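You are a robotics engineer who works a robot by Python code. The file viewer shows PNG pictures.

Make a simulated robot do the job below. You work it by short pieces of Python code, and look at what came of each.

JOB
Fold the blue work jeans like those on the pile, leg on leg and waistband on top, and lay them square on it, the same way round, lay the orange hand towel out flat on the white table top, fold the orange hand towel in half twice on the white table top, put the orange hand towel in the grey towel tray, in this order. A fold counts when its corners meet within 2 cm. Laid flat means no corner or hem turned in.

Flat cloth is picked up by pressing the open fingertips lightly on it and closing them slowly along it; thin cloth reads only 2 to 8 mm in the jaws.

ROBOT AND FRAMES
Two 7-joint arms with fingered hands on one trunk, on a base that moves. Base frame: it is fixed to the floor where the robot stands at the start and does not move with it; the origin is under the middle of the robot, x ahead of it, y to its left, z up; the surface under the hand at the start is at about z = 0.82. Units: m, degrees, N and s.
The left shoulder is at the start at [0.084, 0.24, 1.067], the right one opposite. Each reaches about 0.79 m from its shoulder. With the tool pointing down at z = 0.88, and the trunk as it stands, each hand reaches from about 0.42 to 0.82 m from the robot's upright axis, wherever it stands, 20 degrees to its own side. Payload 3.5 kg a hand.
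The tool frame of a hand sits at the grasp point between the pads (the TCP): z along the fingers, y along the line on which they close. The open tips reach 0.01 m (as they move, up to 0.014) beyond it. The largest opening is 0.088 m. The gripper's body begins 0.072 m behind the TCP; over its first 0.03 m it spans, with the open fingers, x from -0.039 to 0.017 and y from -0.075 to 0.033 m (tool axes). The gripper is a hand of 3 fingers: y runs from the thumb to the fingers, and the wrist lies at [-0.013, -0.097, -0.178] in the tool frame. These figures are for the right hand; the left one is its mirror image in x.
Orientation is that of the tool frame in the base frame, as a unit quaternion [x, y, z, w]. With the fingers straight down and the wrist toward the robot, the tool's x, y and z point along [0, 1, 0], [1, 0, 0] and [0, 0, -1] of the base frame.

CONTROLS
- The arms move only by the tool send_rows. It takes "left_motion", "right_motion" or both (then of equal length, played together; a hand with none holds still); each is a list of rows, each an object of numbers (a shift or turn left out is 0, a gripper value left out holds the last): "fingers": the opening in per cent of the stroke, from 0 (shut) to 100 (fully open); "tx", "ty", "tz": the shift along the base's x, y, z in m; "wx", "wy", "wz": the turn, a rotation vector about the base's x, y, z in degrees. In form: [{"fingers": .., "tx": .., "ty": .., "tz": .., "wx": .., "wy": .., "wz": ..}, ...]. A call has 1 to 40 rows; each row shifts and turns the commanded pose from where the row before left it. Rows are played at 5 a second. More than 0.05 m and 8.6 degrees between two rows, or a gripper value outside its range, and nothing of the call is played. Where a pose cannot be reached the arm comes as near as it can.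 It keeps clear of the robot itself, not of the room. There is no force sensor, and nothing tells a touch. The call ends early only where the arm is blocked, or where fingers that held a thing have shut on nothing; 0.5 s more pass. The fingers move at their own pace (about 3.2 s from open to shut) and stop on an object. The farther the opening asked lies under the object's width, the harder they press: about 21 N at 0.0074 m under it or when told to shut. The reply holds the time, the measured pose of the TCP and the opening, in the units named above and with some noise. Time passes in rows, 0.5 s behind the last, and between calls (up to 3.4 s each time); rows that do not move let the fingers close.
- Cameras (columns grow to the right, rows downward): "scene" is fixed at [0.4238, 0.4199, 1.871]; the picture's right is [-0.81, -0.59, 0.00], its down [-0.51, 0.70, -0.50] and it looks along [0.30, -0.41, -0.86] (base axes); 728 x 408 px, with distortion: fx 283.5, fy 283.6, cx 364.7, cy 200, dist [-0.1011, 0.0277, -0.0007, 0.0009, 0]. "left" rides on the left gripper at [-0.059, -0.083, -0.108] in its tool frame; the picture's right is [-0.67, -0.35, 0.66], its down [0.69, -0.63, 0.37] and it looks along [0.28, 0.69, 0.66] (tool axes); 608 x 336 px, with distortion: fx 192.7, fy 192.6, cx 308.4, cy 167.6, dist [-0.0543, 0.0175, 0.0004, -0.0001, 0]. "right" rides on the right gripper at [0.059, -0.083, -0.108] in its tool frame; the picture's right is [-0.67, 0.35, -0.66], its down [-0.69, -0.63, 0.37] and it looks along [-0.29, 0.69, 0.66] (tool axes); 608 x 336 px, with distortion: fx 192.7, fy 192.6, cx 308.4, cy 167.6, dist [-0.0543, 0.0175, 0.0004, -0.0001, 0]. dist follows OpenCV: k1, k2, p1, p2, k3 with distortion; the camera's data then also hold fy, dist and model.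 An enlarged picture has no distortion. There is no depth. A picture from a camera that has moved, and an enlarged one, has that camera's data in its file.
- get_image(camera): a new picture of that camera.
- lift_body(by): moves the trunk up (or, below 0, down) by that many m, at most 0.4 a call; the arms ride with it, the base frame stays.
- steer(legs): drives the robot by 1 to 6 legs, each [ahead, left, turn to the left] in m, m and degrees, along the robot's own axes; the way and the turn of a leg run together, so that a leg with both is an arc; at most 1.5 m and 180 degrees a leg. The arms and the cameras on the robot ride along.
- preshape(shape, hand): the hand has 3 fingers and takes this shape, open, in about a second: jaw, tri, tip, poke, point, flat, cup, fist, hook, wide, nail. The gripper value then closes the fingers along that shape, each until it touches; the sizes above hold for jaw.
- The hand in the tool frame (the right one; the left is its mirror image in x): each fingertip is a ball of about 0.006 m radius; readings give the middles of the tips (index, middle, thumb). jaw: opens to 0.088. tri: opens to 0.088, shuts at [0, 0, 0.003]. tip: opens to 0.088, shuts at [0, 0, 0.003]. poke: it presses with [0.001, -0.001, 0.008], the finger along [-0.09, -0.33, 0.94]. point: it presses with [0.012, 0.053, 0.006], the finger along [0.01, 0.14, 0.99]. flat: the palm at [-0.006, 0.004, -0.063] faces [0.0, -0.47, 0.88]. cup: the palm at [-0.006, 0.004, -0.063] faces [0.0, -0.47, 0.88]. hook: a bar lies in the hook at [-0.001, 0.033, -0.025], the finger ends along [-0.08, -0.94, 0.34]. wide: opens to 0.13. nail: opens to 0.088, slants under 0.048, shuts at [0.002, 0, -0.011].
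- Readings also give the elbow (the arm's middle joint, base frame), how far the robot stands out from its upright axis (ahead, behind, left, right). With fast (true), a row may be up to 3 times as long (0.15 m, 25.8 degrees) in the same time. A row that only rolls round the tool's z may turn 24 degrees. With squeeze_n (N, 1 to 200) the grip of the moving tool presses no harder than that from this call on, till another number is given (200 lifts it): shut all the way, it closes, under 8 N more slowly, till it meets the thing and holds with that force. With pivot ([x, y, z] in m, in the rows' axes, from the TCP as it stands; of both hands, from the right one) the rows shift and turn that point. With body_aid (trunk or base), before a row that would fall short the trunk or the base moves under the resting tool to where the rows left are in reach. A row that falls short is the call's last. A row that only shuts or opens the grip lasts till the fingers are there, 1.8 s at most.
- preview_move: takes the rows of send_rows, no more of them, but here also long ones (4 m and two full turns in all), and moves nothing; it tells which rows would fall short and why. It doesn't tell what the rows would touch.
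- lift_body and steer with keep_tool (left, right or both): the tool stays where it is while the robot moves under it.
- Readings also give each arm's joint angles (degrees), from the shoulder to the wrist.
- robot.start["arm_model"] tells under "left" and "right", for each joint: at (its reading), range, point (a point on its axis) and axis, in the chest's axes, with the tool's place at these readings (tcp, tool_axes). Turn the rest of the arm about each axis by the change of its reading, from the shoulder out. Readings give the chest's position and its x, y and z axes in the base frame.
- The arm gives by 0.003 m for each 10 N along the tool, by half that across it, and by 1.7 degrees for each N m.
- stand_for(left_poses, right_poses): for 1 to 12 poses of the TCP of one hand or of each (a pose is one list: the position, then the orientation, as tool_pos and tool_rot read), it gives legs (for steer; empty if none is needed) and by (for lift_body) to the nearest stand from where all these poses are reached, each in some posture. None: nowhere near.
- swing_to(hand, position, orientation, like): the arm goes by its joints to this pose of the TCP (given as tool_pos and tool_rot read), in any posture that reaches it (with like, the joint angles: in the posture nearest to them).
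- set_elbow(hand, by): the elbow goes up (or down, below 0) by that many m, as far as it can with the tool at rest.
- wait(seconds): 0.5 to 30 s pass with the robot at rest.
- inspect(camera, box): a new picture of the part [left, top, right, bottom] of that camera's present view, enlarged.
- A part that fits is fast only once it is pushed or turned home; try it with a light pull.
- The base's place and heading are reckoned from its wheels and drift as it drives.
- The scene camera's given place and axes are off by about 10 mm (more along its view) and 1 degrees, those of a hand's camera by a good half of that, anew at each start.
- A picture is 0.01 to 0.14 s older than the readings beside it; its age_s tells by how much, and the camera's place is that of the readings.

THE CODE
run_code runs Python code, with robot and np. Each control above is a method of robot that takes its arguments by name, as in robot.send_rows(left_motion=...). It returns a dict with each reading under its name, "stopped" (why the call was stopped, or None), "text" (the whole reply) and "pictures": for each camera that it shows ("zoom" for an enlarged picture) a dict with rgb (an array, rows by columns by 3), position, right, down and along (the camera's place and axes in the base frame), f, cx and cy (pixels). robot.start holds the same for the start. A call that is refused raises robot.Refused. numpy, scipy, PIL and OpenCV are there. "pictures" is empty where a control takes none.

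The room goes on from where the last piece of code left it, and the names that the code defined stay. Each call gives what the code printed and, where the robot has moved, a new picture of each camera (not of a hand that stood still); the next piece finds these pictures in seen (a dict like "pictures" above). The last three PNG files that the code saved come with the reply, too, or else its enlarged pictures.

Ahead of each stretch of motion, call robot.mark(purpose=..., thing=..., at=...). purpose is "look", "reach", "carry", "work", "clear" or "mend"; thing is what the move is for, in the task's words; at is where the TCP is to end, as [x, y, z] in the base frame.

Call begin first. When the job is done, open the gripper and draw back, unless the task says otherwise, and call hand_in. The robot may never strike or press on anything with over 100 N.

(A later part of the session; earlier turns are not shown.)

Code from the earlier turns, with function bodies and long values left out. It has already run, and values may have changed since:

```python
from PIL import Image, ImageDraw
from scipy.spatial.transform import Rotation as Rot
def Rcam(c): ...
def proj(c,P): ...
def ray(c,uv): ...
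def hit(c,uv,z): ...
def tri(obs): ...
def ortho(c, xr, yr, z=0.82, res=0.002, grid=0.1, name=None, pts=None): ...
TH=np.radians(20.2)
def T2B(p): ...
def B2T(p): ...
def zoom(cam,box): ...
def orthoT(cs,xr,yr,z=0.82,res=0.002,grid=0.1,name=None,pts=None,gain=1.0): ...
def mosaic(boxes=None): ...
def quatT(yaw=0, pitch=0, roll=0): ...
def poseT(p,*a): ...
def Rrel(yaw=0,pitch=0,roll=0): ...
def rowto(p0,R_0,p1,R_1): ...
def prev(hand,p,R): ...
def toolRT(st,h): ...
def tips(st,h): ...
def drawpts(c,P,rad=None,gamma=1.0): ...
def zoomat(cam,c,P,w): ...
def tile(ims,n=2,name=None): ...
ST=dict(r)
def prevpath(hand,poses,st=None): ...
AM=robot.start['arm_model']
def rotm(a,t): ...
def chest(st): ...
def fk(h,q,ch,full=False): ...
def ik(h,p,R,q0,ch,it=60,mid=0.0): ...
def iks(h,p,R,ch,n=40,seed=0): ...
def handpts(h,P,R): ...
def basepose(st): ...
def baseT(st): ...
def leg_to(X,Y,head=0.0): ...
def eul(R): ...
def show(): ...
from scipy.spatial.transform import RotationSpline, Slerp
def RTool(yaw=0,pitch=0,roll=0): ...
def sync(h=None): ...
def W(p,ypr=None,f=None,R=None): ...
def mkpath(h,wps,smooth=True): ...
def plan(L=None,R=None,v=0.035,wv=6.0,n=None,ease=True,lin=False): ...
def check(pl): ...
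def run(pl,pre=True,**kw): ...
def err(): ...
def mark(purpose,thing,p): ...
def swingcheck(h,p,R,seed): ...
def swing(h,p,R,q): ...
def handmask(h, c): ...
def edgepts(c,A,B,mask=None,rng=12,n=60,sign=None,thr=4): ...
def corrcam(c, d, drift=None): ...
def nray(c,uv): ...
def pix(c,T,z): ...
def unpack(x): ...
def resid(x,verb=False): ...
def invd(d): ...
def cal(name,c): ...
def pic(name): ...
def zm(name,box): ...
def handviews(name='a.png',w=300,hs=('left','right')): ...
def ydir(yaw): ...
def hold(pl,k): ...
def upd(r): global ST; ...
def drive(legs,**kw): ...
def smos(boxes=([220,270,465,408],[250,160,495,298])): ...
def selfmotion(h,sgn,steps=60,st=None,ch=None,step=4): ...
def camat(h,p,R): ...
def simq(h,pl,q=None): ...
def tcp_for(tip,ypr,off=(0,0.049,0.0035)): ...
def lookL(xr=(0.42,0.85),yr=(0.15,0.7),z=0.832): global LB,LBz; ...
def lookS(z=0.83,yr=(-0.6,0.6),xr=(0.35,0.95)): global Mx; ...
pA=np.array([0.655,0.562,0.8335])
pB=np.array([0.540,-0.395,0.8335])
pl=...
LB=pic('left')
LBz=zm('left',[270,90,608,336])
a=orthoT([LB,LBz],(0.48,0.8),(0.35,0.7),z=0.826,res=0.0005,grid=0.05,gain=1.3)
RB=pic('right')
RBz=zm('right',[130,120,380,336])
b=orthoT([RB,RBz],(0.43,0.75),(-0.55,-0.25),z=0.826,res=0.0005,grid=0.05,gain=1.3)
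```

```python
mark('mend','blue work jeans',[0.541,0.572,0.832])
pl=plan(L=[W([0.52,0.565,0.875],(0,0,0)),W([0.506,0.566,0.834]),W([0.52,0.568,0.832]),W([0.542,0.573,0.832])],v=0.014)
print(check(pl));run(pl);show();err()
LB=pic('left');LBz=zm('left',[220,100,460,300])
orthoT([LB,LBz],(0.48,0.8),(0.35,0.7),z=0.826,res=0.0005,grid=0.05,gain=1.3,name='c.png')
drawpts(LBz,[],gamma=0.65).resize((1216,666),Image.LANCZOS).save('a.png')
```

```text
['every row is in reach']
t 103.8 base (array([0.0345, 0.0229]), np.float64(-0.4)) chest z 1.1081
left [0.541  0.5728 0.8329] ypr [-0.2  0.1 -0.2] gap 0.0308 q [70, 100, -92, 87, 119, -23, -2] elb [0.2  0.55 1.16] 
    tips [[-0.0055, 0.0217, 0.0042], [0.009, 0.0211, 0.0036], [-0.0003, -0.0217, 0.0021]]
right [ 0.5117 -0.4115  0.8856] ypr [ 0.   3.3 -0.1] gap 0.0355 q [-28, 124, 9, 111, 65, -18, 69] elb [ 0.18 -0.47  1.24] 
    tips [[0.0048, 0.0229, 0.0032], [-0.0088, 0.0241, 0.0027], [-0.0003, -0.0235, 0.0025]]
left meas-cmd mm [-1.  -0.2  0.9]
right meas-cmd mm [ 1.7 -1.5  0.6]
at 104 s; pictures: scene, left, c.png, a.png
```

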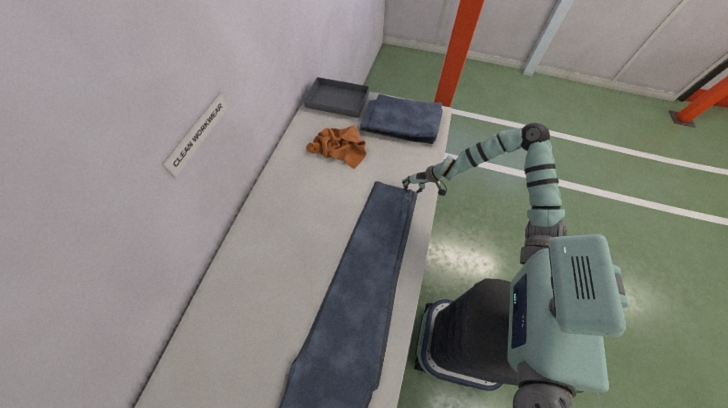

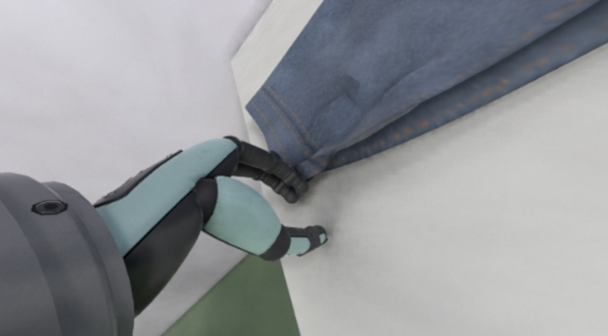

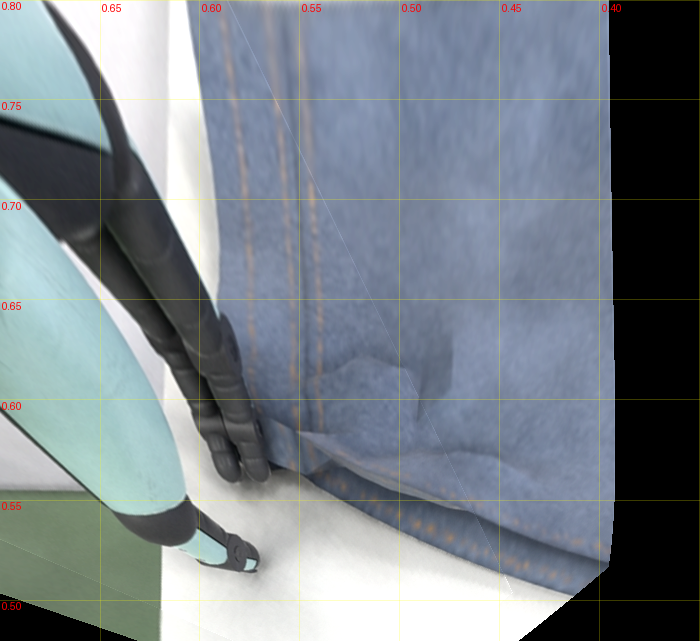

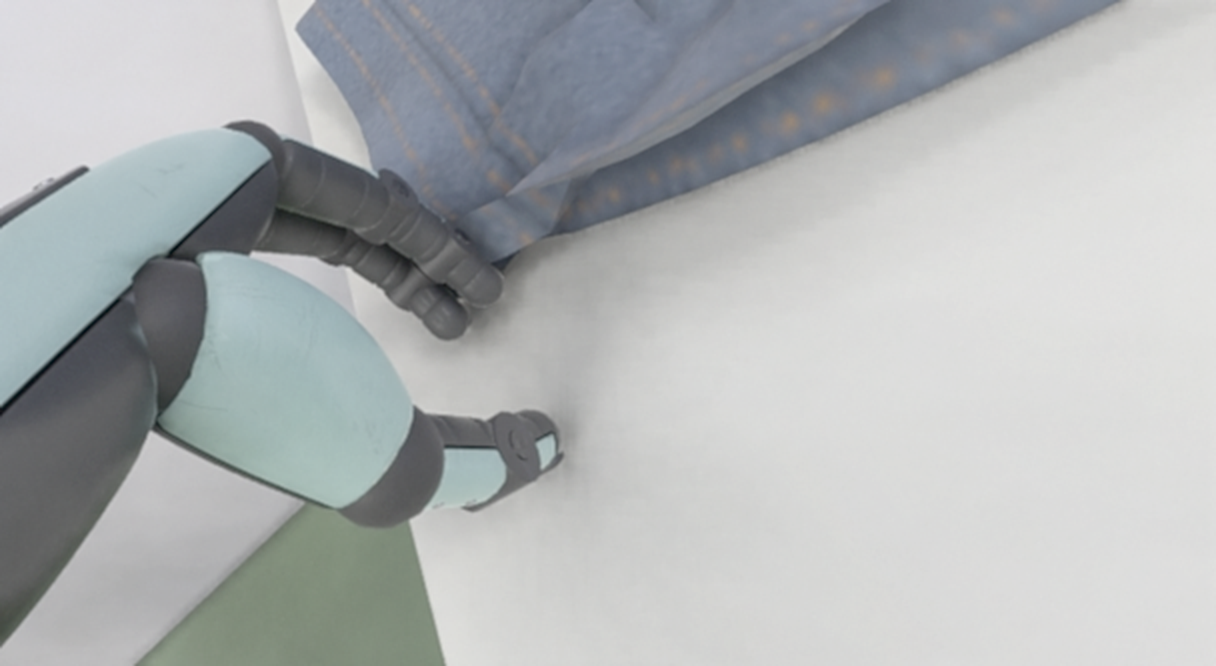

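```python
mark('clear','blue work jeans',[0.585,0.55,0.92])
pl=plan(L=[W([0.533,0.572,0.85]),W([0.55,0.565,0.895]),W([0.585,0.55,0.92],(-10,-3,0))],v=0.025);run(pl);show()
LB=pic('left');LBz=zm('left',[250,80,590,336])
orthoT([LB,LBz],(0.48,0.82),(0.3,0.7),z=0.826,res=0.0005,grid=0.05,gain=1.3,name='c.png');lookS()
drawpts(LBz,[],gamma=0.65).resize((1216,666),Image.LANCZOS).save('a.png')
```

```text
t 105.5 base (array([0.0345, 0.0229]), np.float64(-0.4)) chest z 1.1092
left [0.5845 0.5495 0.9209] ypr [-10.2  -2.8  -0.1] gap 0.0304 q [83, 97, -88, 78, 131, -48, -6] elb [0.22 0.54 1.18] 
    tips [[-0.0055, 0.0217, 0.0042], [0.0098, 0.0221, 0.0032], [-0.0003, -0.0217, 0.0021]]
right [ 0.5118 -0.4115  0.8854] ypr [-0.   3.2 -0.2] gap 0.0355 q [-29, 124, 9, 111, 64, -18, 69] elb [ 0.18 -0.47  1.24] 
    tips [[0.0048, 0.0229, 0.0032], [-0.0088, 0.0241, 0.0027], [-0.0003, -0.0235, 0.0025]]
at 105 s; pictures: scene, left, c.png, b.png, a.png
```

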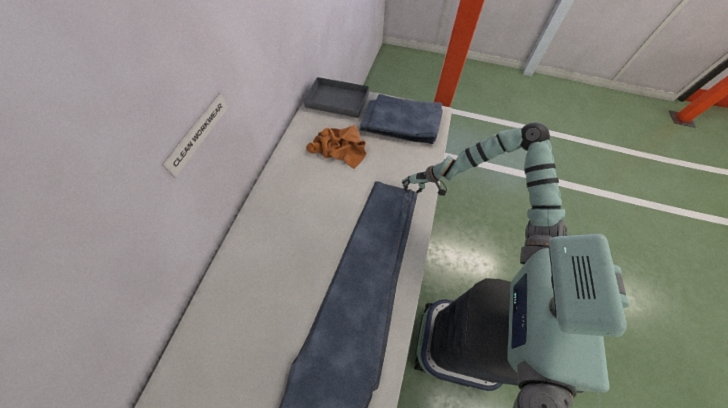

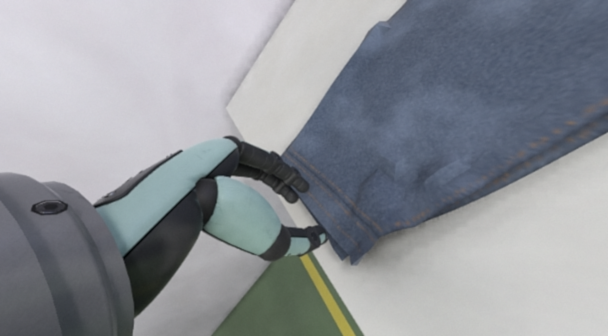

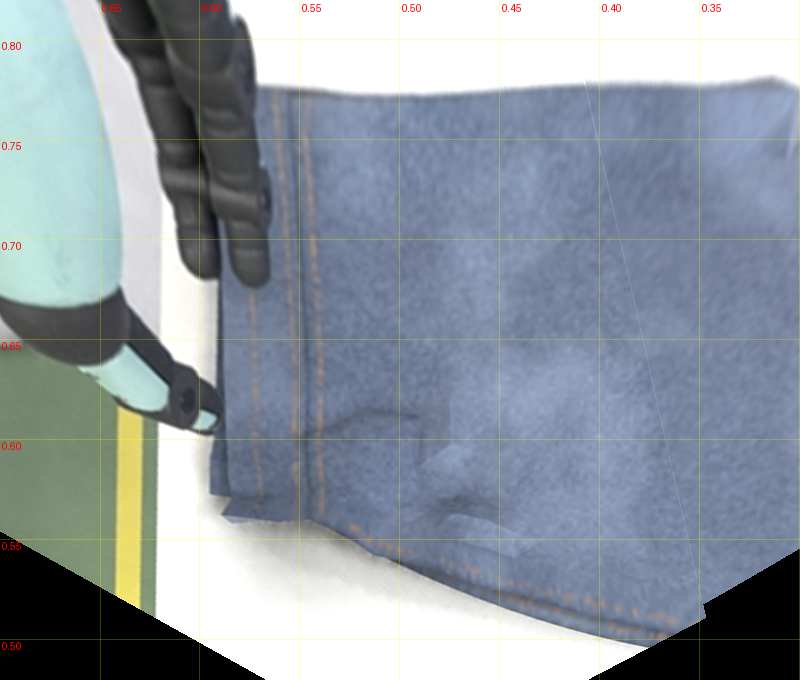

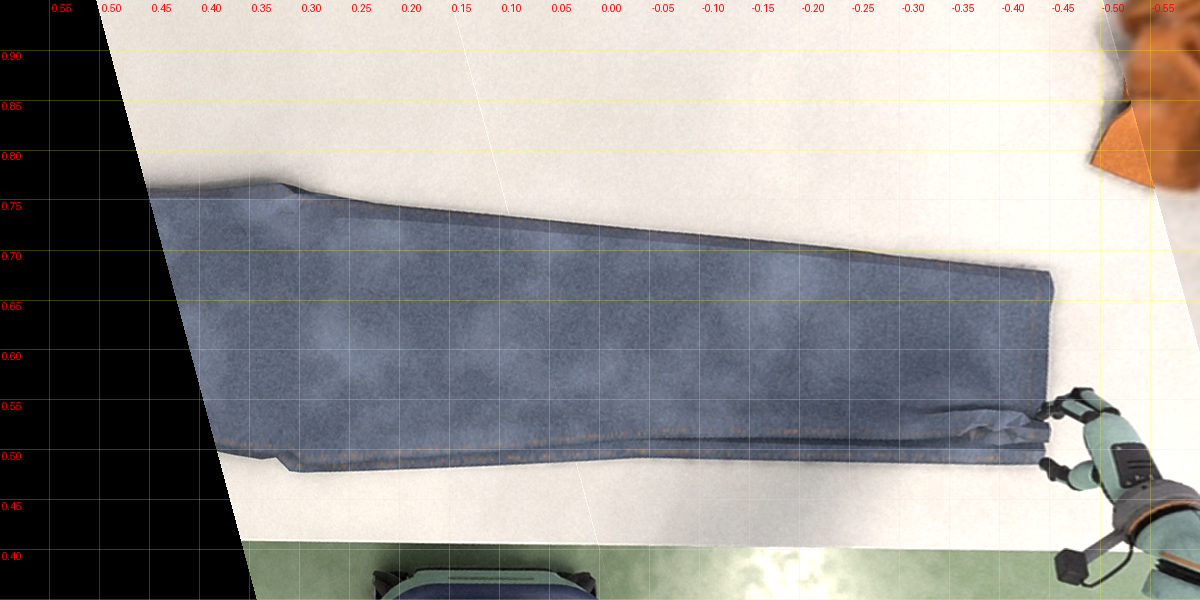

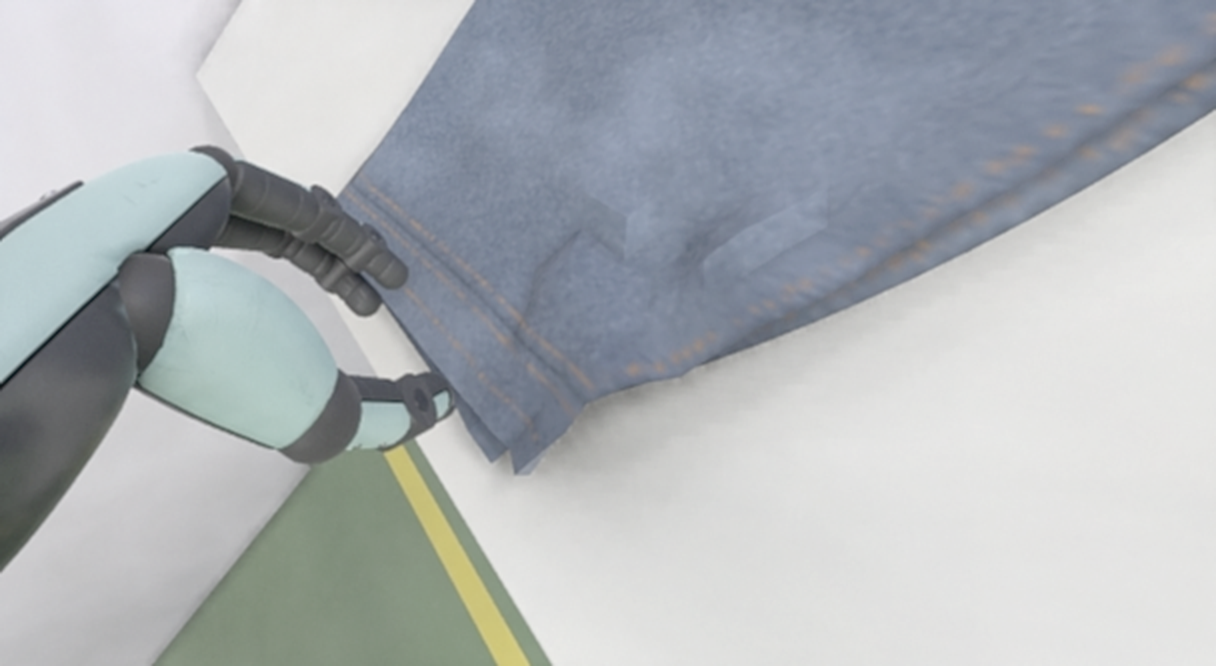

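```python
def chest_at(X,Y,head=0.0,st=None):
    st=st or ST;p,h=basepose(st);c,R=chest(st);Q=rotm([0,0,1],np.radians(np.degrees(TH)+head-h))
    return T2B([X,Y,0])+Q@(c-p),Q@R
def margin(h,q):
    rg=np.array(AM[h]['range']);return np.minimum(q-rg[:,0],rg[:,1]-q).min()
def manip(h,q,ch):
    P,Rt,pts,axs=fk(h,q,ch,True);return np.linalg.svd(np.vstack([np.cross(axs,P-pts).T,0.25*axs.T]))[1][-1]
def track(h,q,poses,ch,steps=6):
    out=[];P0,R_0=fk(h,q,ch)
    for p,ypr in poses:
        P1=T2B(p);R_1=RTool(*ypr) if len(np.shape(ypr))==1 else ypr;sl=Slerp([0,1],Rot.from_matrix(np.array([R_0,R_1])));emax=0
        for s in np.linspace(0,1,steps+1)[1:]:
            q,e=ik(h,P0+(P1-P0)*s,sl(s).as_matrix(),q,ch);emax=max(emax,e)
        out.append((q.copy(),emax,B2T(fk(h,q,ch,True)[2][3])));P0,R_0=P1,R_1
    return out
def options(h,poses,ch,n=40,top=5,branch=None):
    res=[]
    for q in iks(h,T2B(poses[0][0]),RTool(*poses[0][1]) if len(np.shape(poses[0][1]))==1 else poses[0][1],ch,n):
        if branch and np.sign(q[5])!=branch: continue
        t=track(h,q,poses,ch,4)
        if max(a[1] for a in t)<1e-3: res.append((min(margin(h,a[0]) for a in t),min(manip(h,a[0],ch) for a in t),t))
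    res.sort(key=lambda r:-min(r[0],35)-300*r[1])
    for m,w,t in res[:top]:
        print(h,'margin',round(m),'sv',round(w,3),' | '.join(str(a[0].round().astype(int).tolist())+' ez%.2f'%a[2][2] for a in (t[0],t[-1])))
    if not res: print(h,'none')
    return res
for Xb in (0.06,0.11):
    print('Xb',Xb);c=chest_at(Xb,0)
    options('right',[([0.645,-0.11,0.835],(90,0,0)),([0.63,0,1.08],(90,0,0)),([0.62,0.11,0.85],(90,0,0))],c,top=3)
    options('left',[([0.52,-0.11,0.835],(-90,0,0)),([0.52,0,1.08],(-90,0,0)),([0.52,0.11,0.85],(-90,0,0))],c,top=3)
    options('right',[([0.52,-0.11,0.835],(90,0,0)),([0.52,0,1.08],(90,0,0)),([0.52,0.11,0.85],(90,0,0))],c,top=3)
    options('left',[([0.645,-0.11,0.835],(-90,0,0)),([0.63,0,1.08],(-90,0,0)),([0.62,0.11,0.85],(-90,0,0))],c,top=3)
```

```text
Xb 0.06
right margin 40 sv 0.053 [90, 47, -90, 67, -62, 61, 93] ez1.10 | [99, 17, -92, 52, -65, 54, 114] ez1.10
right margin 18 sv 0.056 [109, 40, -128, 66, -15, 52, 72] ez1.17 | [114, 12, -127, 52, -10, 45, 93] ez1.16
right margin 15 sv 0.057 [110, 39, -131, 66, -11, 52, 70] ez1.17 | [115, 11, -129, 52, -6, 46, 91] ez1.16
left margin 32 sv 0.109 [61, 9, -39, 85, 88, -95, 1] ez0.92 | [44, 32, -19, 105, 111, -113, -3] ez0.90
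left margin 32 sv 0.094 [71, 19, -56, 85, 95, -76, 1] ez0.98 | [53, 50, -40, 106, 113, -86, -12] ez0.98
left margin 31 sv 0.09 [74, 21, -60, 85, 96, -72, 0] ez0.99 | [57, 53, -45, 106, 114, -80, -14] ez1.00
right margin 28 sv 0.083 [63, 58, -58, 105, 115, -68, -20] ez1.03 | [82, 25, -68, 86, 102, -64, 0] ez1.03
right margin 28 sv 0.058 [99, 62, -106, 106, -62, 35, 117] ez1.16 | [110, 26, -106, 87, -63, 29, 144] ez1.17
right margin 17 sv 0.086 [116, 55, -130, 105, -19, 24, 87] ez1.22 | [123, 20, -124, 86, -8, 19, 107] ez1.22
left margin 33 sv 0.035 [98, 10, -94, 36, -59, 61, 102] ez1.08 | [94, 52, -95, 77, -59, 55, 98] ez1.13
left margin 27 sv 0.039 [84, 4, -42, 35, 103, -81, -33] ez1.03 | [61, 36, -32, 76, 115, -99, -23] ez0.97
left margin 27 sv 0.038 [87, 7, -56, 35, 115, -75, -34] ez1.04 | [68, 43, -48, 77, 122, -85, -29] ez1.01
Xb 0.11
right margin 42 sv 0.062 [92, 54, -95, 85, -62, 50, 103] ez1.12 | [103, 24, -98, 72, -66, 42, 130] ez1.13
right margin 17 sv 0.076 [113, 47, -129, 84, -14, 39, 77] ez1.20 | [119, 17, -126, 72, -6, 31, 98] ez1.19
right margin 15 sv 0.076 [114, 46, -131, 84, -11, 39, 74] ez1.20 | [120, 16, -128, 72, -3, 31, 96] ez1.20
left margin 27 sv 0.122 [53, 6, -38, 97, 84, -103, 10] ez0.89 | [36, 28, -14, 117, 112, -123, 6] ez0.87
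left margin 23 sv 0.055 [120, 22, -120, 97, -48, 10, 149] ez1.21 | [111, 64, -120, 119, -56, 22, 122] ez1.21
left margin 2 sv 0.086 [39, -21, -14, 96, 70, -133, 0] ez0.87 | [33, 9, -1, 117, 126, -161, 25] ez0.84
right margin 12 sv 0.095 [32, 14, -5, 116, 115, -145, 12] ez0.84 | [45, -11, -22, 97, 79, -127, 9] ez0.87
right margin 14 sv 0.083 [118, 58, -133, 117, -22, 14, 95] ez1.23 | [126, 21, -124, 98, -8, 8, 115] ez1.24
right margin 15 sv 0.048 [106, 64, -117, 118, -63, 23, 126] ez1.19 | [120, 25, -116, 98, -59, 14, 157] ez1.21
left margin 33 sv 0.078 [74, 10, -43, 61, 97, -84, -16] ez0.98 | [54, 38, -29, 92, 113, -100, -14] ez0.95
left margin 32 sv 0.078 [73, 9, -41, 61, 95, -85, -15] ez0.98 | [53, 37, -27, 92, 112, -102, -14] ez0.94
left margin 43 sv 0.059 [101, 20, -99, 62, -59, 45, 120] ez1.11 | [97, 58, -101, 93, -58, 45, 107] ez1.15
at 105 s; pictures: none, as the robot has not moved
```

```python
q=np.array(ST['right_joint angles']);P0,R_0=fk('right',q,chest(ST))
for s in np.linspace(0,1,9):
    c=chest_at(0.0345+s*0.05,0.023-s*0.343,-0.4);q,e=ik('right',P0,R_0,q,c);print(q.round(),round(e,4),B2T(fk('right',q,c,True)[2][3]).round(2))
c=chest_at(0.085,-0.32)
for o in track('right',q,[([0.515,-0.435,0.837],(10,0,0)),([0.49,-0.44,0.845],(10,0,0)),([0.51,-0.43,0.88],(50,0,0)),([0.52,-0.43,0.835],(90,0,0))],c): print(o[0].round(),round(o[1],4),o[2].round(2))
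r_=options('right',[([0.515,-0.435,0.837],(10,0,0)),([0.49,-0.44,0.845],(10,0,0)),([0.51,-0.43,0.88],(50,0,0)),([0.52,-0.43,0.835],(90,0,0))],c,n=60)
r_=options('left',[([0.60,-0.35,0.835],(-70,0,0)),([0.645,-0.43,0.835],(-90,0,0))],c,n=60)
```

```text
[-29. 124.   9. 111.  64. -18.  69.] 0.0001 [ 0.18 -0.47  1.24]
[-35. 123.  20. 118.  57. -28.  83.] 0.0 [ 0.19 -0.52  1.23]
[-40. 127.  27. 123.  52. -35.  96.] 0.0001 [ 0.21 -0.55  1.24]
[-43. 132.  32. 127.  50. -42. 108.] 0.0001 [ 0.24 -0.58  1.25]
[-46. 139.  37. 130.  51. -48. 119.] 0.0001 [ 0.28 -0.6   1.25]
[-47. 146.  42. 132.  54. -54. 128.] 0.0001 [ 0.31 -0.61  1.26]
[-65. 146.  65. 132.  62. -71. 127.] 0.0 [ 0.34 -0.66  1.21]
[-65. 146.  68. 134.  64. -70. 127.] 0.0289 [ 0.34 -0.7   1.22]
[-65. 146.  71. 135.  65. -69. 127.] 0.0589 [ 0.35 -0.74  1.22]
[-65. 146.  60. 132.  52. -53. 117.] 0.0543 [ 0.35 -0.74  1.21]
[-65. 146.  61. 136.  53. -58. 121.] 0.0522 [ 0.35 -0.74  1.21]
[-65. 146.  65. 124.  70. -29.  55.] 0.0347 [ 0.35 -0.74  1.21]
[-65. 146.  57. 114. 151. -25. -63.] 0.0525 [ 0.35 -0.74  1.21]
right margin 5 sv 0.078 [119, 49, -129, 133, 49, -65, 143] ez1.23 | [121, 53, -138, 111, 1, 19, 72] ez1.24
right margin 6 sv 0.065 [46, 46, -46, 133, 64, -114, 100] ez0.94 | [49, 51, -39, 111, 109, -84, -11] ez0.97
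right margin 6 sv 0.059 [37, 35, -35, 132, 63, -123, 92] ez0.88 | [42, 41, -27, 111, 108, -100, -6] ez0.92
right margin 7 sv 0.053 [22, 2, -15, 131, 45, -132, 60] ez0.81 | [35, 8, 0, 110, 117, -155, 14] ez0.84
right margin 1 sv 0.074 [29, 22, -26, 132, 144, 130, 167] ez0.84 | [35, 7, 1, 110, 163, 156, 60] ez0.84
left margin 36 sv 0.059 [77, 36, -68, 91, 91, -59, 14] ez1.03 | [85, 13, -62, 51, 115, -70, -26] ez1.03
left margin 36 sv 0.058 [79, 37, -70, 91, 92, -58, 14] ez1.04 | [85, 13, -63, 51, 116, -69, -27] ez1.04
left margin 32 sv 0.062 [65, 29, -49, 90, 86, -77, 14] ez0.97 | [79, 9, -47, 51, 102, -80, -23] ez1.01
left margin 22 sv 0.064 [52, 10, -24, 90, 77, -103, 10] ez0.90 | [73, -1, -22, 50, 84, -94, -22] ez0.98
left margin 23 sv 0.061 [63, 26, -45, 90, -141, 81, 147] ez0.95 | [79, 9, -47, 51, -123, 80, 111] ez1.01
at 105 s; pictures: none, as the robot has not moved
```

```python
qR=swingcheck('right',[0.48,-0.082,0.92],RTool(15,0),[60,60,-60,125,70,-95,90])
pl=plan(L=[W([0.57,0.30,0.95],(-40,0,0),30),W([0.555,0.02,0.91],(-70,0,0),25)],v=0.04)
print(check(pl))
for o in simq('left',pl)[::3]: print(o)
```

```text
[  71.   57.  -55.  133.   82. -105.  104.] 0.0
0.0 [ 0.51 -0.41  0.89] minz 0.876 elbow [ 0.18 -0.47  1.24]
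0.1 [ 0.5  -0.43  0.89] minz 0.88 elbow [ 0.16 -0.49  1.22]
0.2 [ 0.49 -0.43  0.89] minz 0.875 elbow [ 0.14 -0.5   1.2 ]
0.3 [ 0.49 -0.42  0.88] minz 0.867 elbow [ 0.14 -0.51  1.16]
0.4 [ 0.49 -0.39  0.87] minz 0.856 elbow [ 0.14 -0.52  1.13]
0.5 [ 0.49 -0.34  0.86] minz 0.847 elbow [ 0.16 -0.51  1.1 ]
0.6 [ 0.5  -0.29  0.86] minz 0.845 elbow [ 0.19 -0.51  1.07]
0.7 [ 0.5  -0.23  0.87] minz 0.852 elbow [ 0.23 -0.49  1.05]
0.8 [ 0.5  -0.18  0.88] minz 0.866 elbow [ 0.27 -0.47  1.04]
0.9 [ 0.49 -0.13  0.9 ] minz 0.887 elbow [ 0.31 -0.44  1.04]
1.0 [ 0.48 -0.08  0.92] minz 0.912 elbow [ 0.35 -0.4   1.06]
['every row is in reach']
(array([ 83.,  96., -88.,  79., 130., -48.,  -6.]), array([0.22, 0.54, 1.18]), np.float64(0.243), np.float64(0.0001))
(array([ 88.,  97., -87.,  95., 123., -48.,   1.]), array([0.22, 0.53, 1.19]), np.float64(0.26), np.float64(0.0))
(array([ 92.,  91., -86., 105., 117., -47.,   7.]), array([0.25, 0.52, 1.19]), np.float64(0.267), np.float64(0.0))
(array([ 96.,  78., -86., 109., 111., -48.,  13.]), array([0.31, 0.49, 1.18]), np.float64(0.262), np.float64(0.0))
(array([ 98.,  61., -86., 104., 108., -47.,  14.]), array([0.37, 0.42, 1.16]), np.float64(0.245), np.float64(0.0))
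(array([ 98.,  48., -85.,  96., 108., -48.,  10.]), array([0.4 , 0.37, 1.15]), np.float64(0.227), np.float64(0.0))
at 105 s; pictures: scene
```

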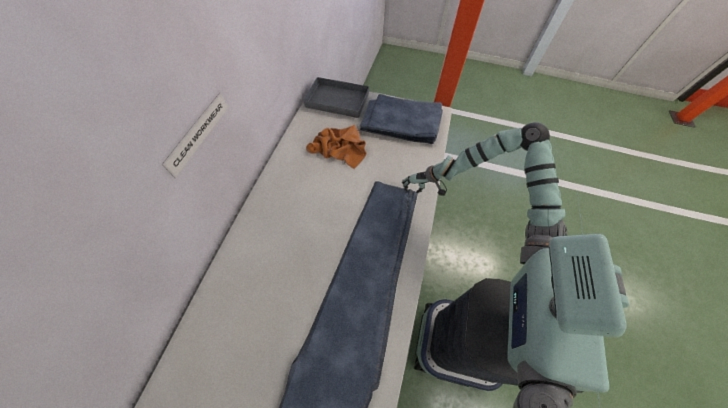

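```python
qR=swingcheck('right',[0.485,-0.10,0.95],RTool(15,0),[70,60,-60,125,80,-100,100])
mark('reach','blue work jeans',[0.52,-0.45,0.95])
swing('right',[0.485,-0.10,0.95],RTool(15,0),qR)
pl=plan(L=[W([0.57,0.30,0.95],(-40,0,0),30),W([0.555,0.03,0.93],(-70,0,0),25)],v=0.045)
run(pl)
drive([leg_to(0.07,-0.33,-0.4)]);show();err()
sync()
```

```text
[  76.   63.  -55.  133.   87. -101.  101.] 0.0
0.0 [ 0.51 -0.41  0.89] minz 0.876 elbow [ 0.18 -0.47  1.24]
0.1 [ 0.5  -0.43  0.9 ] minz 0.884 elbow [ 0.16 -0.49  1.23]
0.2 [ 0.5  -0.43  0.9 ] minz 0.885 elbow [ 0.14 -0.5   1.2 ]
0.3 [ 0.5  -0.41  0.89] minz 0.882 elbow [ 0.14 -0.51  1.17]
0.4 [ 0.5  -0.38  0.89] minz 0.878 elbow [ 0.15 -0.51  1.14]
0.5 [ 0.5  -0.34  0.88] minz 0.874 elbow [ 0.16 -0.51  1.12]
0.6 [ 0.51 -0.29  0.89] minz 0.876 elbow [ 0.19 -0.51  1.09]
0.7 [ 0.51 -0.24  0.9 ] minz 0.884 elbow [ 0.23 -0.5   1.08]
0.8 [ 0.5  -0.19  0.91] minz 0.899 elbow [ 0.26 -0.48  1.07]
0.9 [ 0.5  -0.14  0.93] minz 0.919 elbow [ 0.3  -0.45  1.08]
1.0 [ 0.48 -0.1   0.95] minz 0.942 elbow [ 0.34 -0.42  1.09]
t 114.8 base (array([ 0.0669, -0.3339]), np.float64(0.1)) chest z 1.1083
left [ 0.5896 -0.3237  0.9309] ypr [-69.6  -0.2  -0.2] gap 0.0234 q [100, 51, -84, 99, 111, -50, 11] elb [0.43 0.02 1.16] 
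    tips [[-0.0049, 0.017, 0.0036], [0.0095, 0.017, 0.0031], [-0.0006, -0.0174, 0.0019]]
right [ 0.5216 -0.455   0.9493] ypr [15.3 -0.3 -0. ] gap 0.0355 q [77, 64, -56, 134, 88, -100, 102] elb [ 0.38 -0.77  1.1 ] 
    tips [[0.0048, 0.0229, 0.0032], [-0.0088, 0.0241, 0.0027], [-0.0003, -0.0235, 0.0025]]
left meas-cmd mm [ 2.3 -1.4  0.9]
right meas-cmd mm [ 3.1 -2.1 -0.7]
at 115 s; pictures: scene, right, left
```

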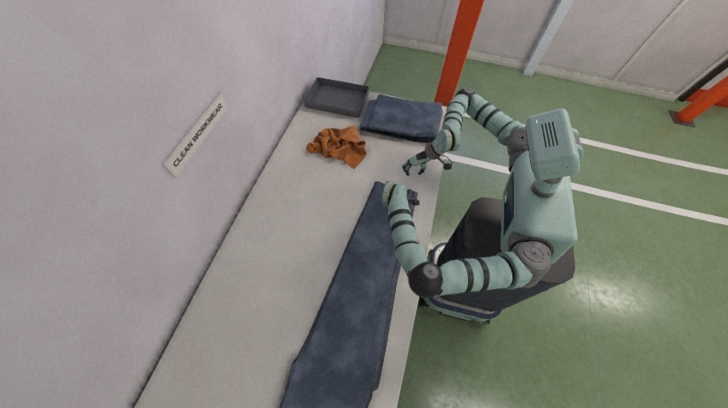

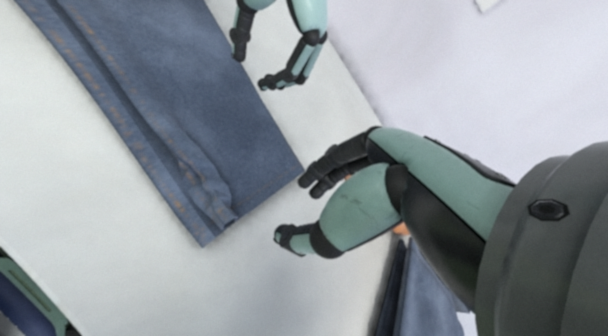

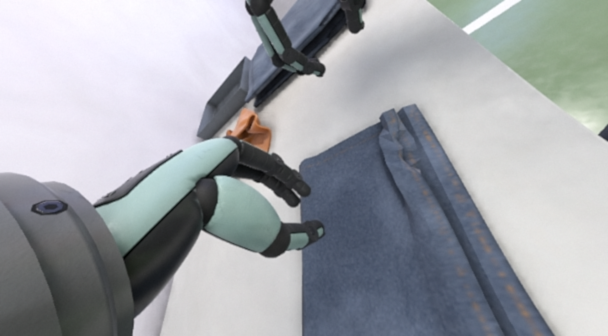

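```python
LB=pic('left');LBz=zm('left',[285,85,485,215]);RB=pic('right');RBz=zm('right',[130,130,330,260])
a=orthoT([LB,LBz],(0.43,0.75),(-0.55,-0.25),z=0.824,res=0.0005,grid=0.05,gain=1.3)
b=orthoT([RB,RBz],(0.43,0.75),(-0.55,-0.25),z=0.824,res=0.0005,grid=0.05,gain=1.3);tile([a,b],2,'c.png')
tile([drawpts(LBz,[],gamma=0.65),drawpts(RBz,[],gamma=0.65)],1).resize((1216,1332),Image.LANCZOS).save('a.png')
```

```text
at 115 s; pictures: c.png, a.png
```

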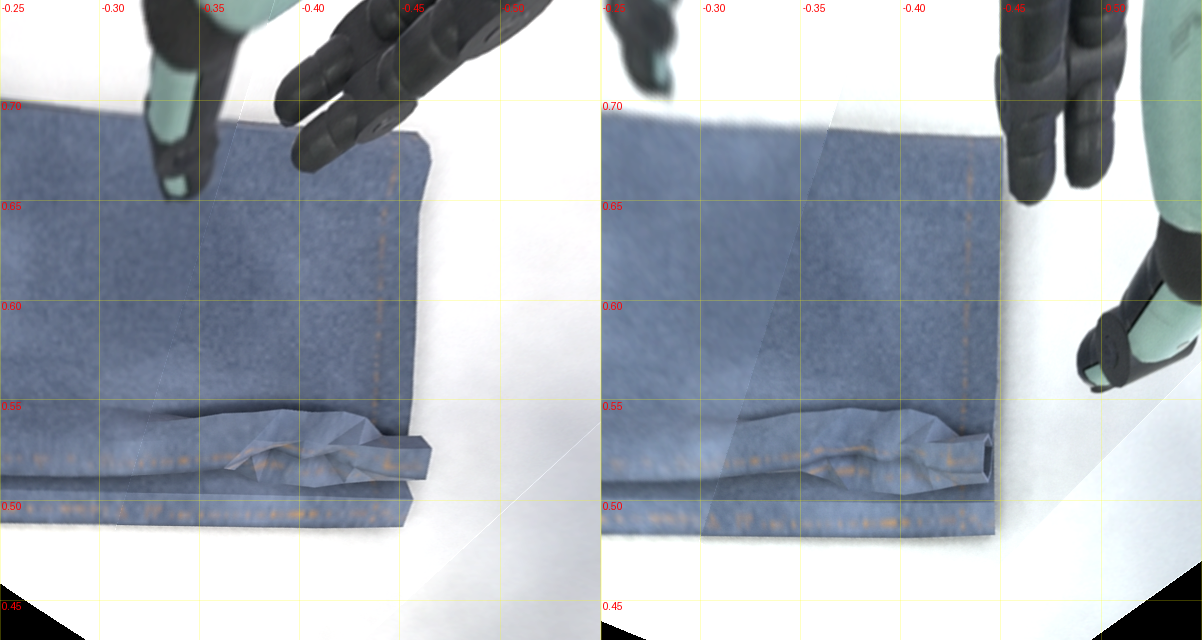

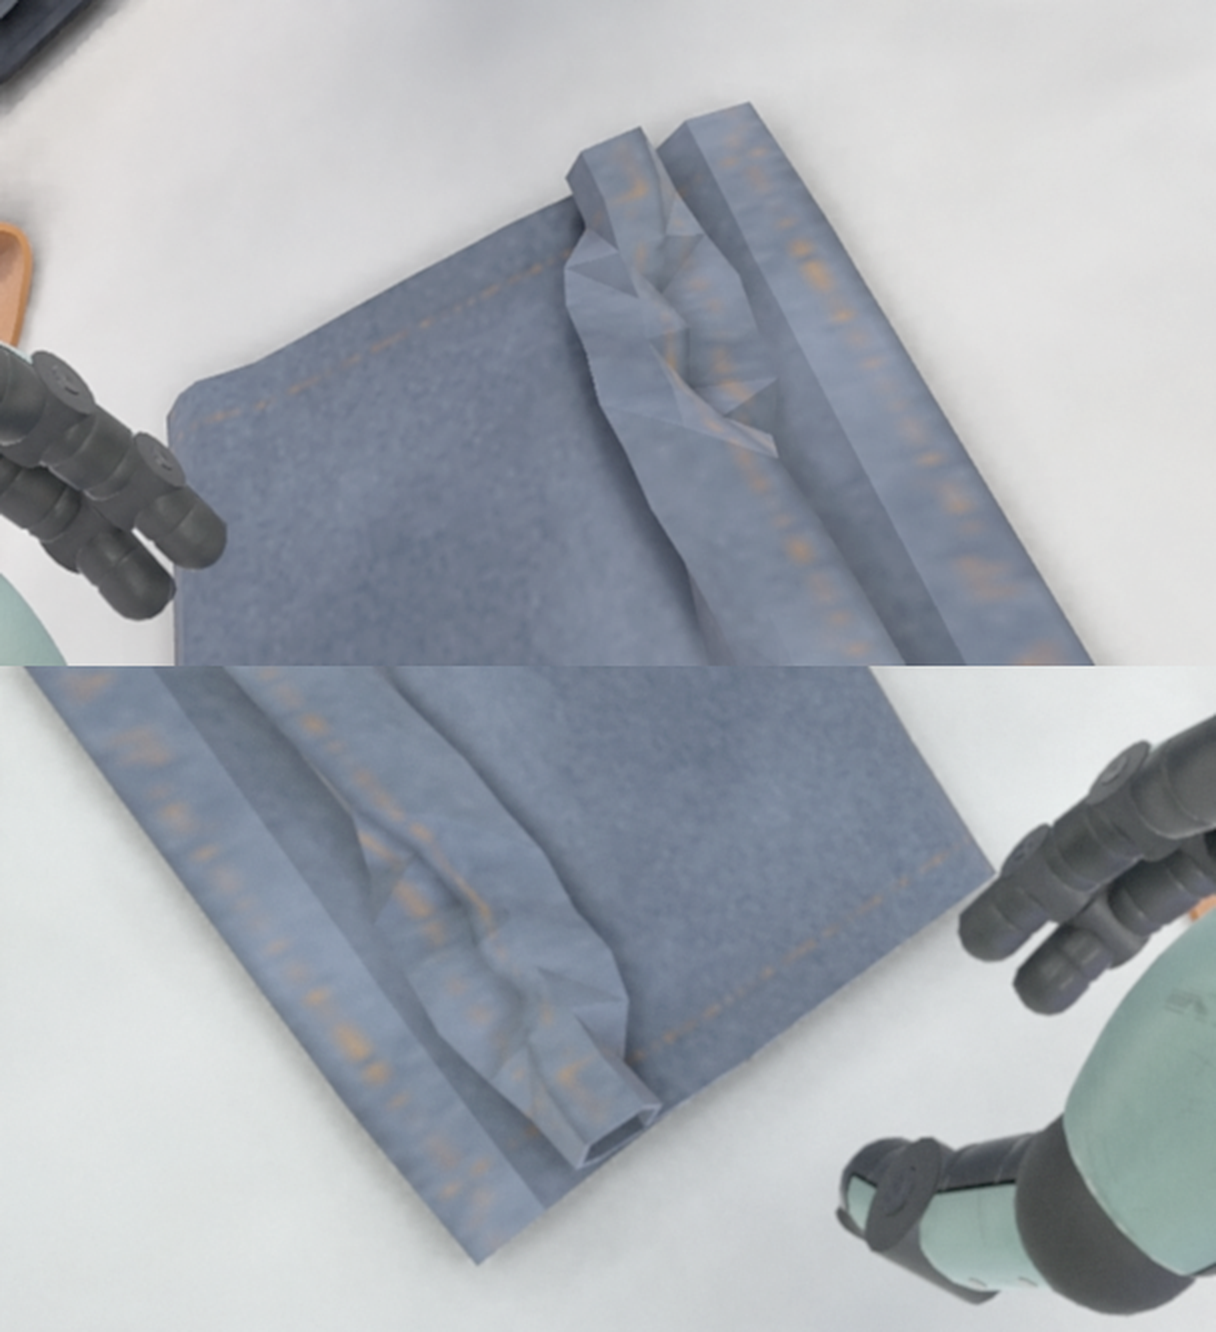

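```python
yprR=(5,-15,0);offR=(0,0.036,0.0035)
pLh=np.array([0.643,-0.420,0.829])
pl=plan(L=[W(pLh+[-0.015,0.02,0.06],(-85,-3,0),60),W(pLh+[0,0,0.02],(-90,-5,0),70),W(pLh,None,70)],
        R=[W(tcp_for([0.555,-0.42,0.90],yprR,offR),(8,-12,0),60),W(tcp_for([0.56,-0.408,0.855],yprR,offR),yprR,68),W(tcp_for([0.558,-0.408,0.8335],yprR,offR),None,68)],v=0.02)
print(check(pl));mark('mend','blue work jeans',tcp_for([0.50,-0.408,0.833],yprR,offR))
run(pl);show();err();handviews()
```

```text
['every row is in reach']
t 118.1 base (array([ 0.0669, -0.3337]), np.float64(0.1)) chest z 1.1085
left [ 0.6427 -0.4202  0.8322] ypr [-90.1  -4.3  -0.1] gap 0.0638 q [91, 16, -75, 49, 126, -68, -29] elb [ 0.45 -0.13  1.06] 
    tips [[-0.0048, 0.0374, 0.0028], [0.0092, 0.0364, 0.0034], [-0.0003, -0.0373, 0.003]]
right [ 0.5238 -0.4089  0.8466] ypr [  5.2 -15.1  -0.3] gap 0.0591 q [77, 48, -69, 117, 88, -104, 112] elb [ 0.42 -0.71  1.05] 
    tips [[0.0049, 0.0365, 0.0028], [-0.0104, 0.0363, 0.0033], [-0.0005, -0.0367, 0.0013]]
left meas-cmd mm [-0.3 -0.2  3.2]
right meas-cmd mm [-0.4  2.   0.4]
at 118 s; pictures: scene, right, left, a.png
```

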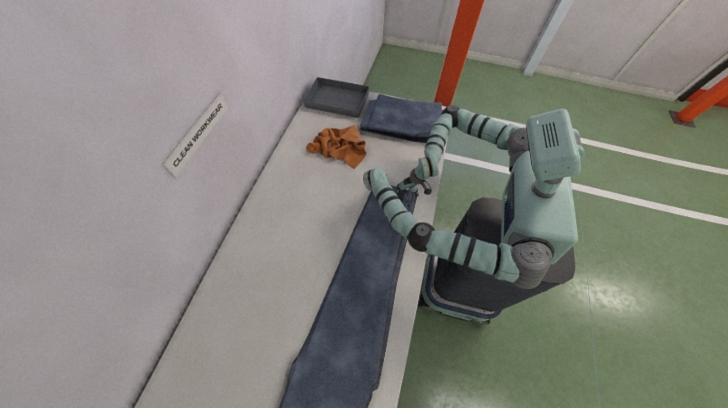

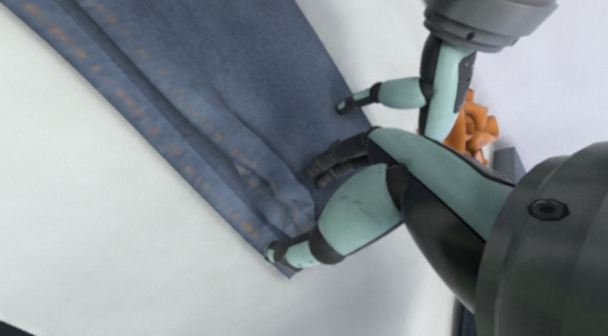

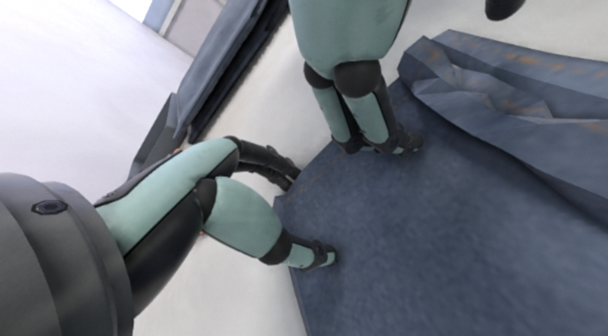

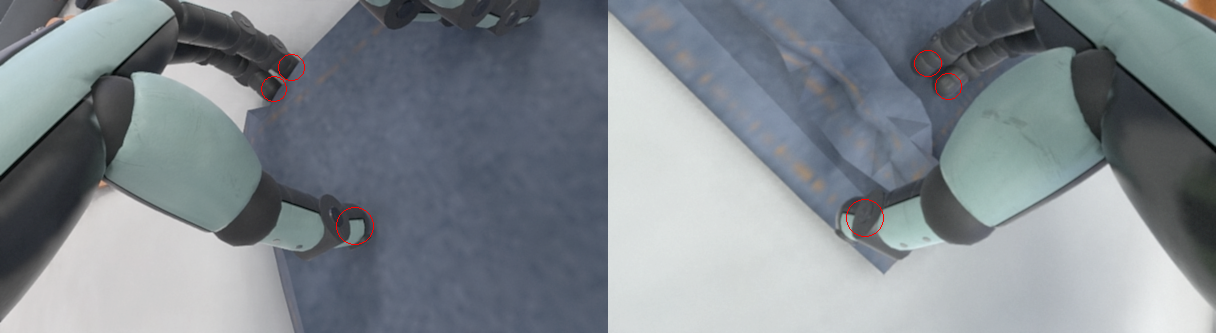

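```python
pl=plan(R=[W(tcp_for([0.53,-0.410,0.8335],yprR,offR)),W(tcp_for([0.503,-0.412,0.8325],yprR,offR))],v=0.008)
print(check(pl));run(pl);show();err()
drawpts(pic('left'),[],gamma=0.65).resize((1216,672),Image.LANCZOS).save('a.png')
```

```text
['every row is in reach']
t 120.2 base (array([ 0.0669, -0.3337]), np.float64(0.1)) chest z 1.1086
left [ 0.6425 -0.4211  0.8318] ypr [-90.1  -4.4  -0.1] gap 0.0486 q [91, 16, -75, 48, 126, -68, -29] elb [ 0.45 -0.14  1.06] 
    tips [[-0.0048, 0.0306, 0.0026], [0.0088, 0.0297, 0.0031], [0.0, -0.0327, 0.0022]]
right [ 0.4694 -0.4136  0.8459] ypr [  5.2 -14.9  -0.3] gap 0.0595 q [77, 50, -71, 129, 89, -109, 124] elb [ 0.41 -0.72  1.05] 
    tips [[0.0049, 0.0365, 0.0028], [-0.0104, 0.0363, 0.0033], [-0.0005, -0.0367, 0.0013]]
left meas-cmd mm [-0.5 -1.1  2.8]
right meas-cmd mm [0.1 1.3 0.7]
at 120 s; pictures: scene, right, left, a.png
```

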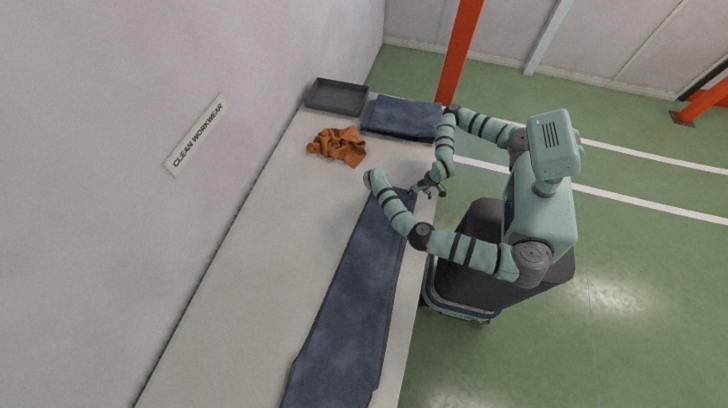

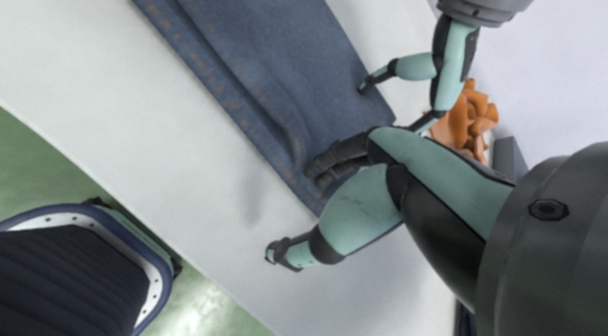

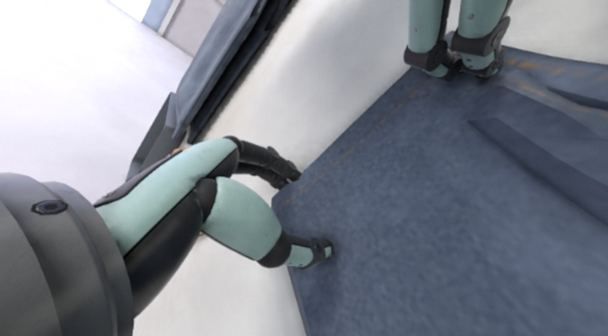

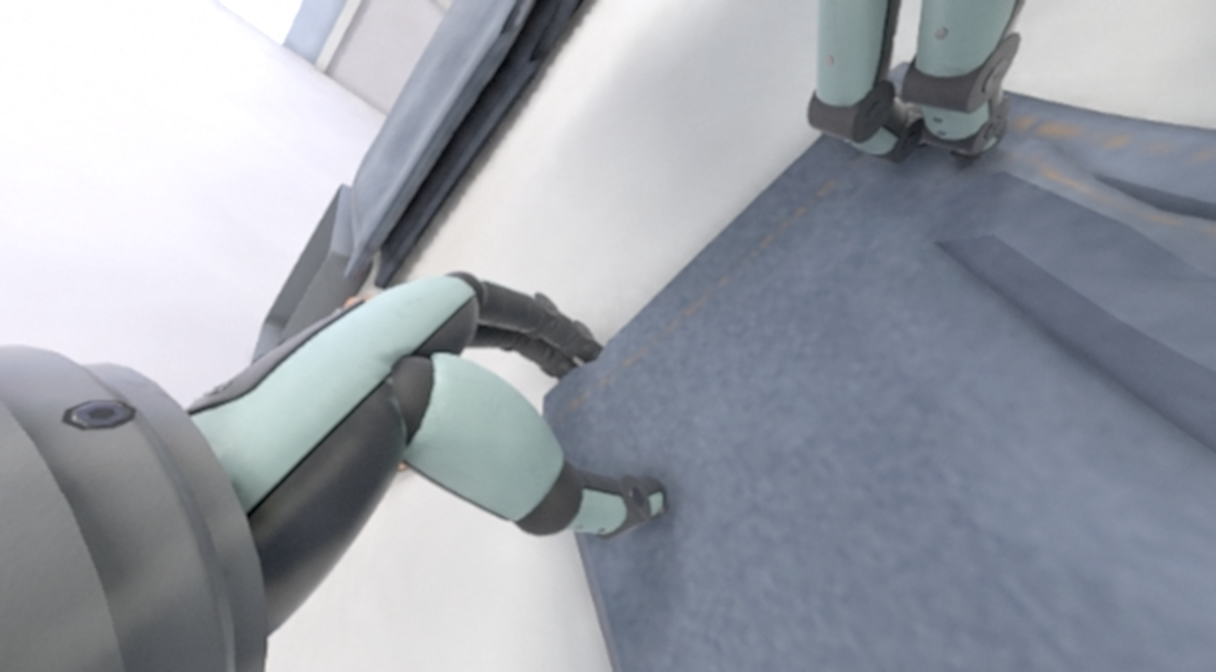

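```python
pRh=np.array([0.522,-0.420,0.829])
pl=plan(R=[W([0.468,-0.415,0.87],(15,-12,0)),W([0.495,-0.425,0.885],(55,-3,0)),W(pRh+[0,0,0.045],(90,5,0),70)],v=0.02,wv=7.5)
print(check(pl));mark('reach','blue work jeans',pRh);run(pl);show();err()
def both(xr,yr,z=0.824,res=0.0005,bl=[230,30,530,230],br=[100,100,400,300]):
    global LB,RB,LBz,RBz
    LB=pic('left');LBz=zm('left',bl);RB=pic('right');RBz=zm('right',br)
    a=orthoT([LB,LBz],xr,yr,z=z,res=res,grid=0.05,gain=1.3);b=orthoT([RB,RBz],xr,yr,z=z,res=res,grid=0.05,gain=1.3);tile([a,b],2,'c.png')
    tile([drawpts(LBz,[],gamma=0.65),drawpts(RBz,[],gamma=0.65)],1).resize((1216,1332),Image.LANCZOS).save('a.png')
both((0.43,0.75),(-0.55,-0.25))
```

```text
['every row is in reach']
t 123.5 base (array([ 0.0669, -0.3337]), np.float64(0.1)) chest z 1.1083
left [ 0.6425 -0.4212  0.8318] ypr [-90.1  -4.5  -0.3] gap 0.0485 q [91, 16, -75, 49, 126, -68, -29] elb [ 0.45 -0.14  1.06] 
    tips [[-0.0048, 0.0306, 0.0026], [0.0088, 0.0297, 0.0031], [0.0, -0.0327, 0.0022]]
right [ 0.5221 -0.4184  0.875 ] ypr [90.   5.4 -0.3] gap 0.0606 q [60, 56, -48, 110, 115, -72, -14] elb [ 0.37 -0.76  1.02] 
    tips [[0.005, 0.0364, 0.0024], [-0.0104, 0.0363, 0.0033], [0.0006, -0.037, 0.0015]]
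left meas-cmd mm [-0.5 -1.2  2.8]
right meas-cmd mm [0.1 1.6 1. ]
at 123 s; pictures: scene, right, c.png, a.png
```

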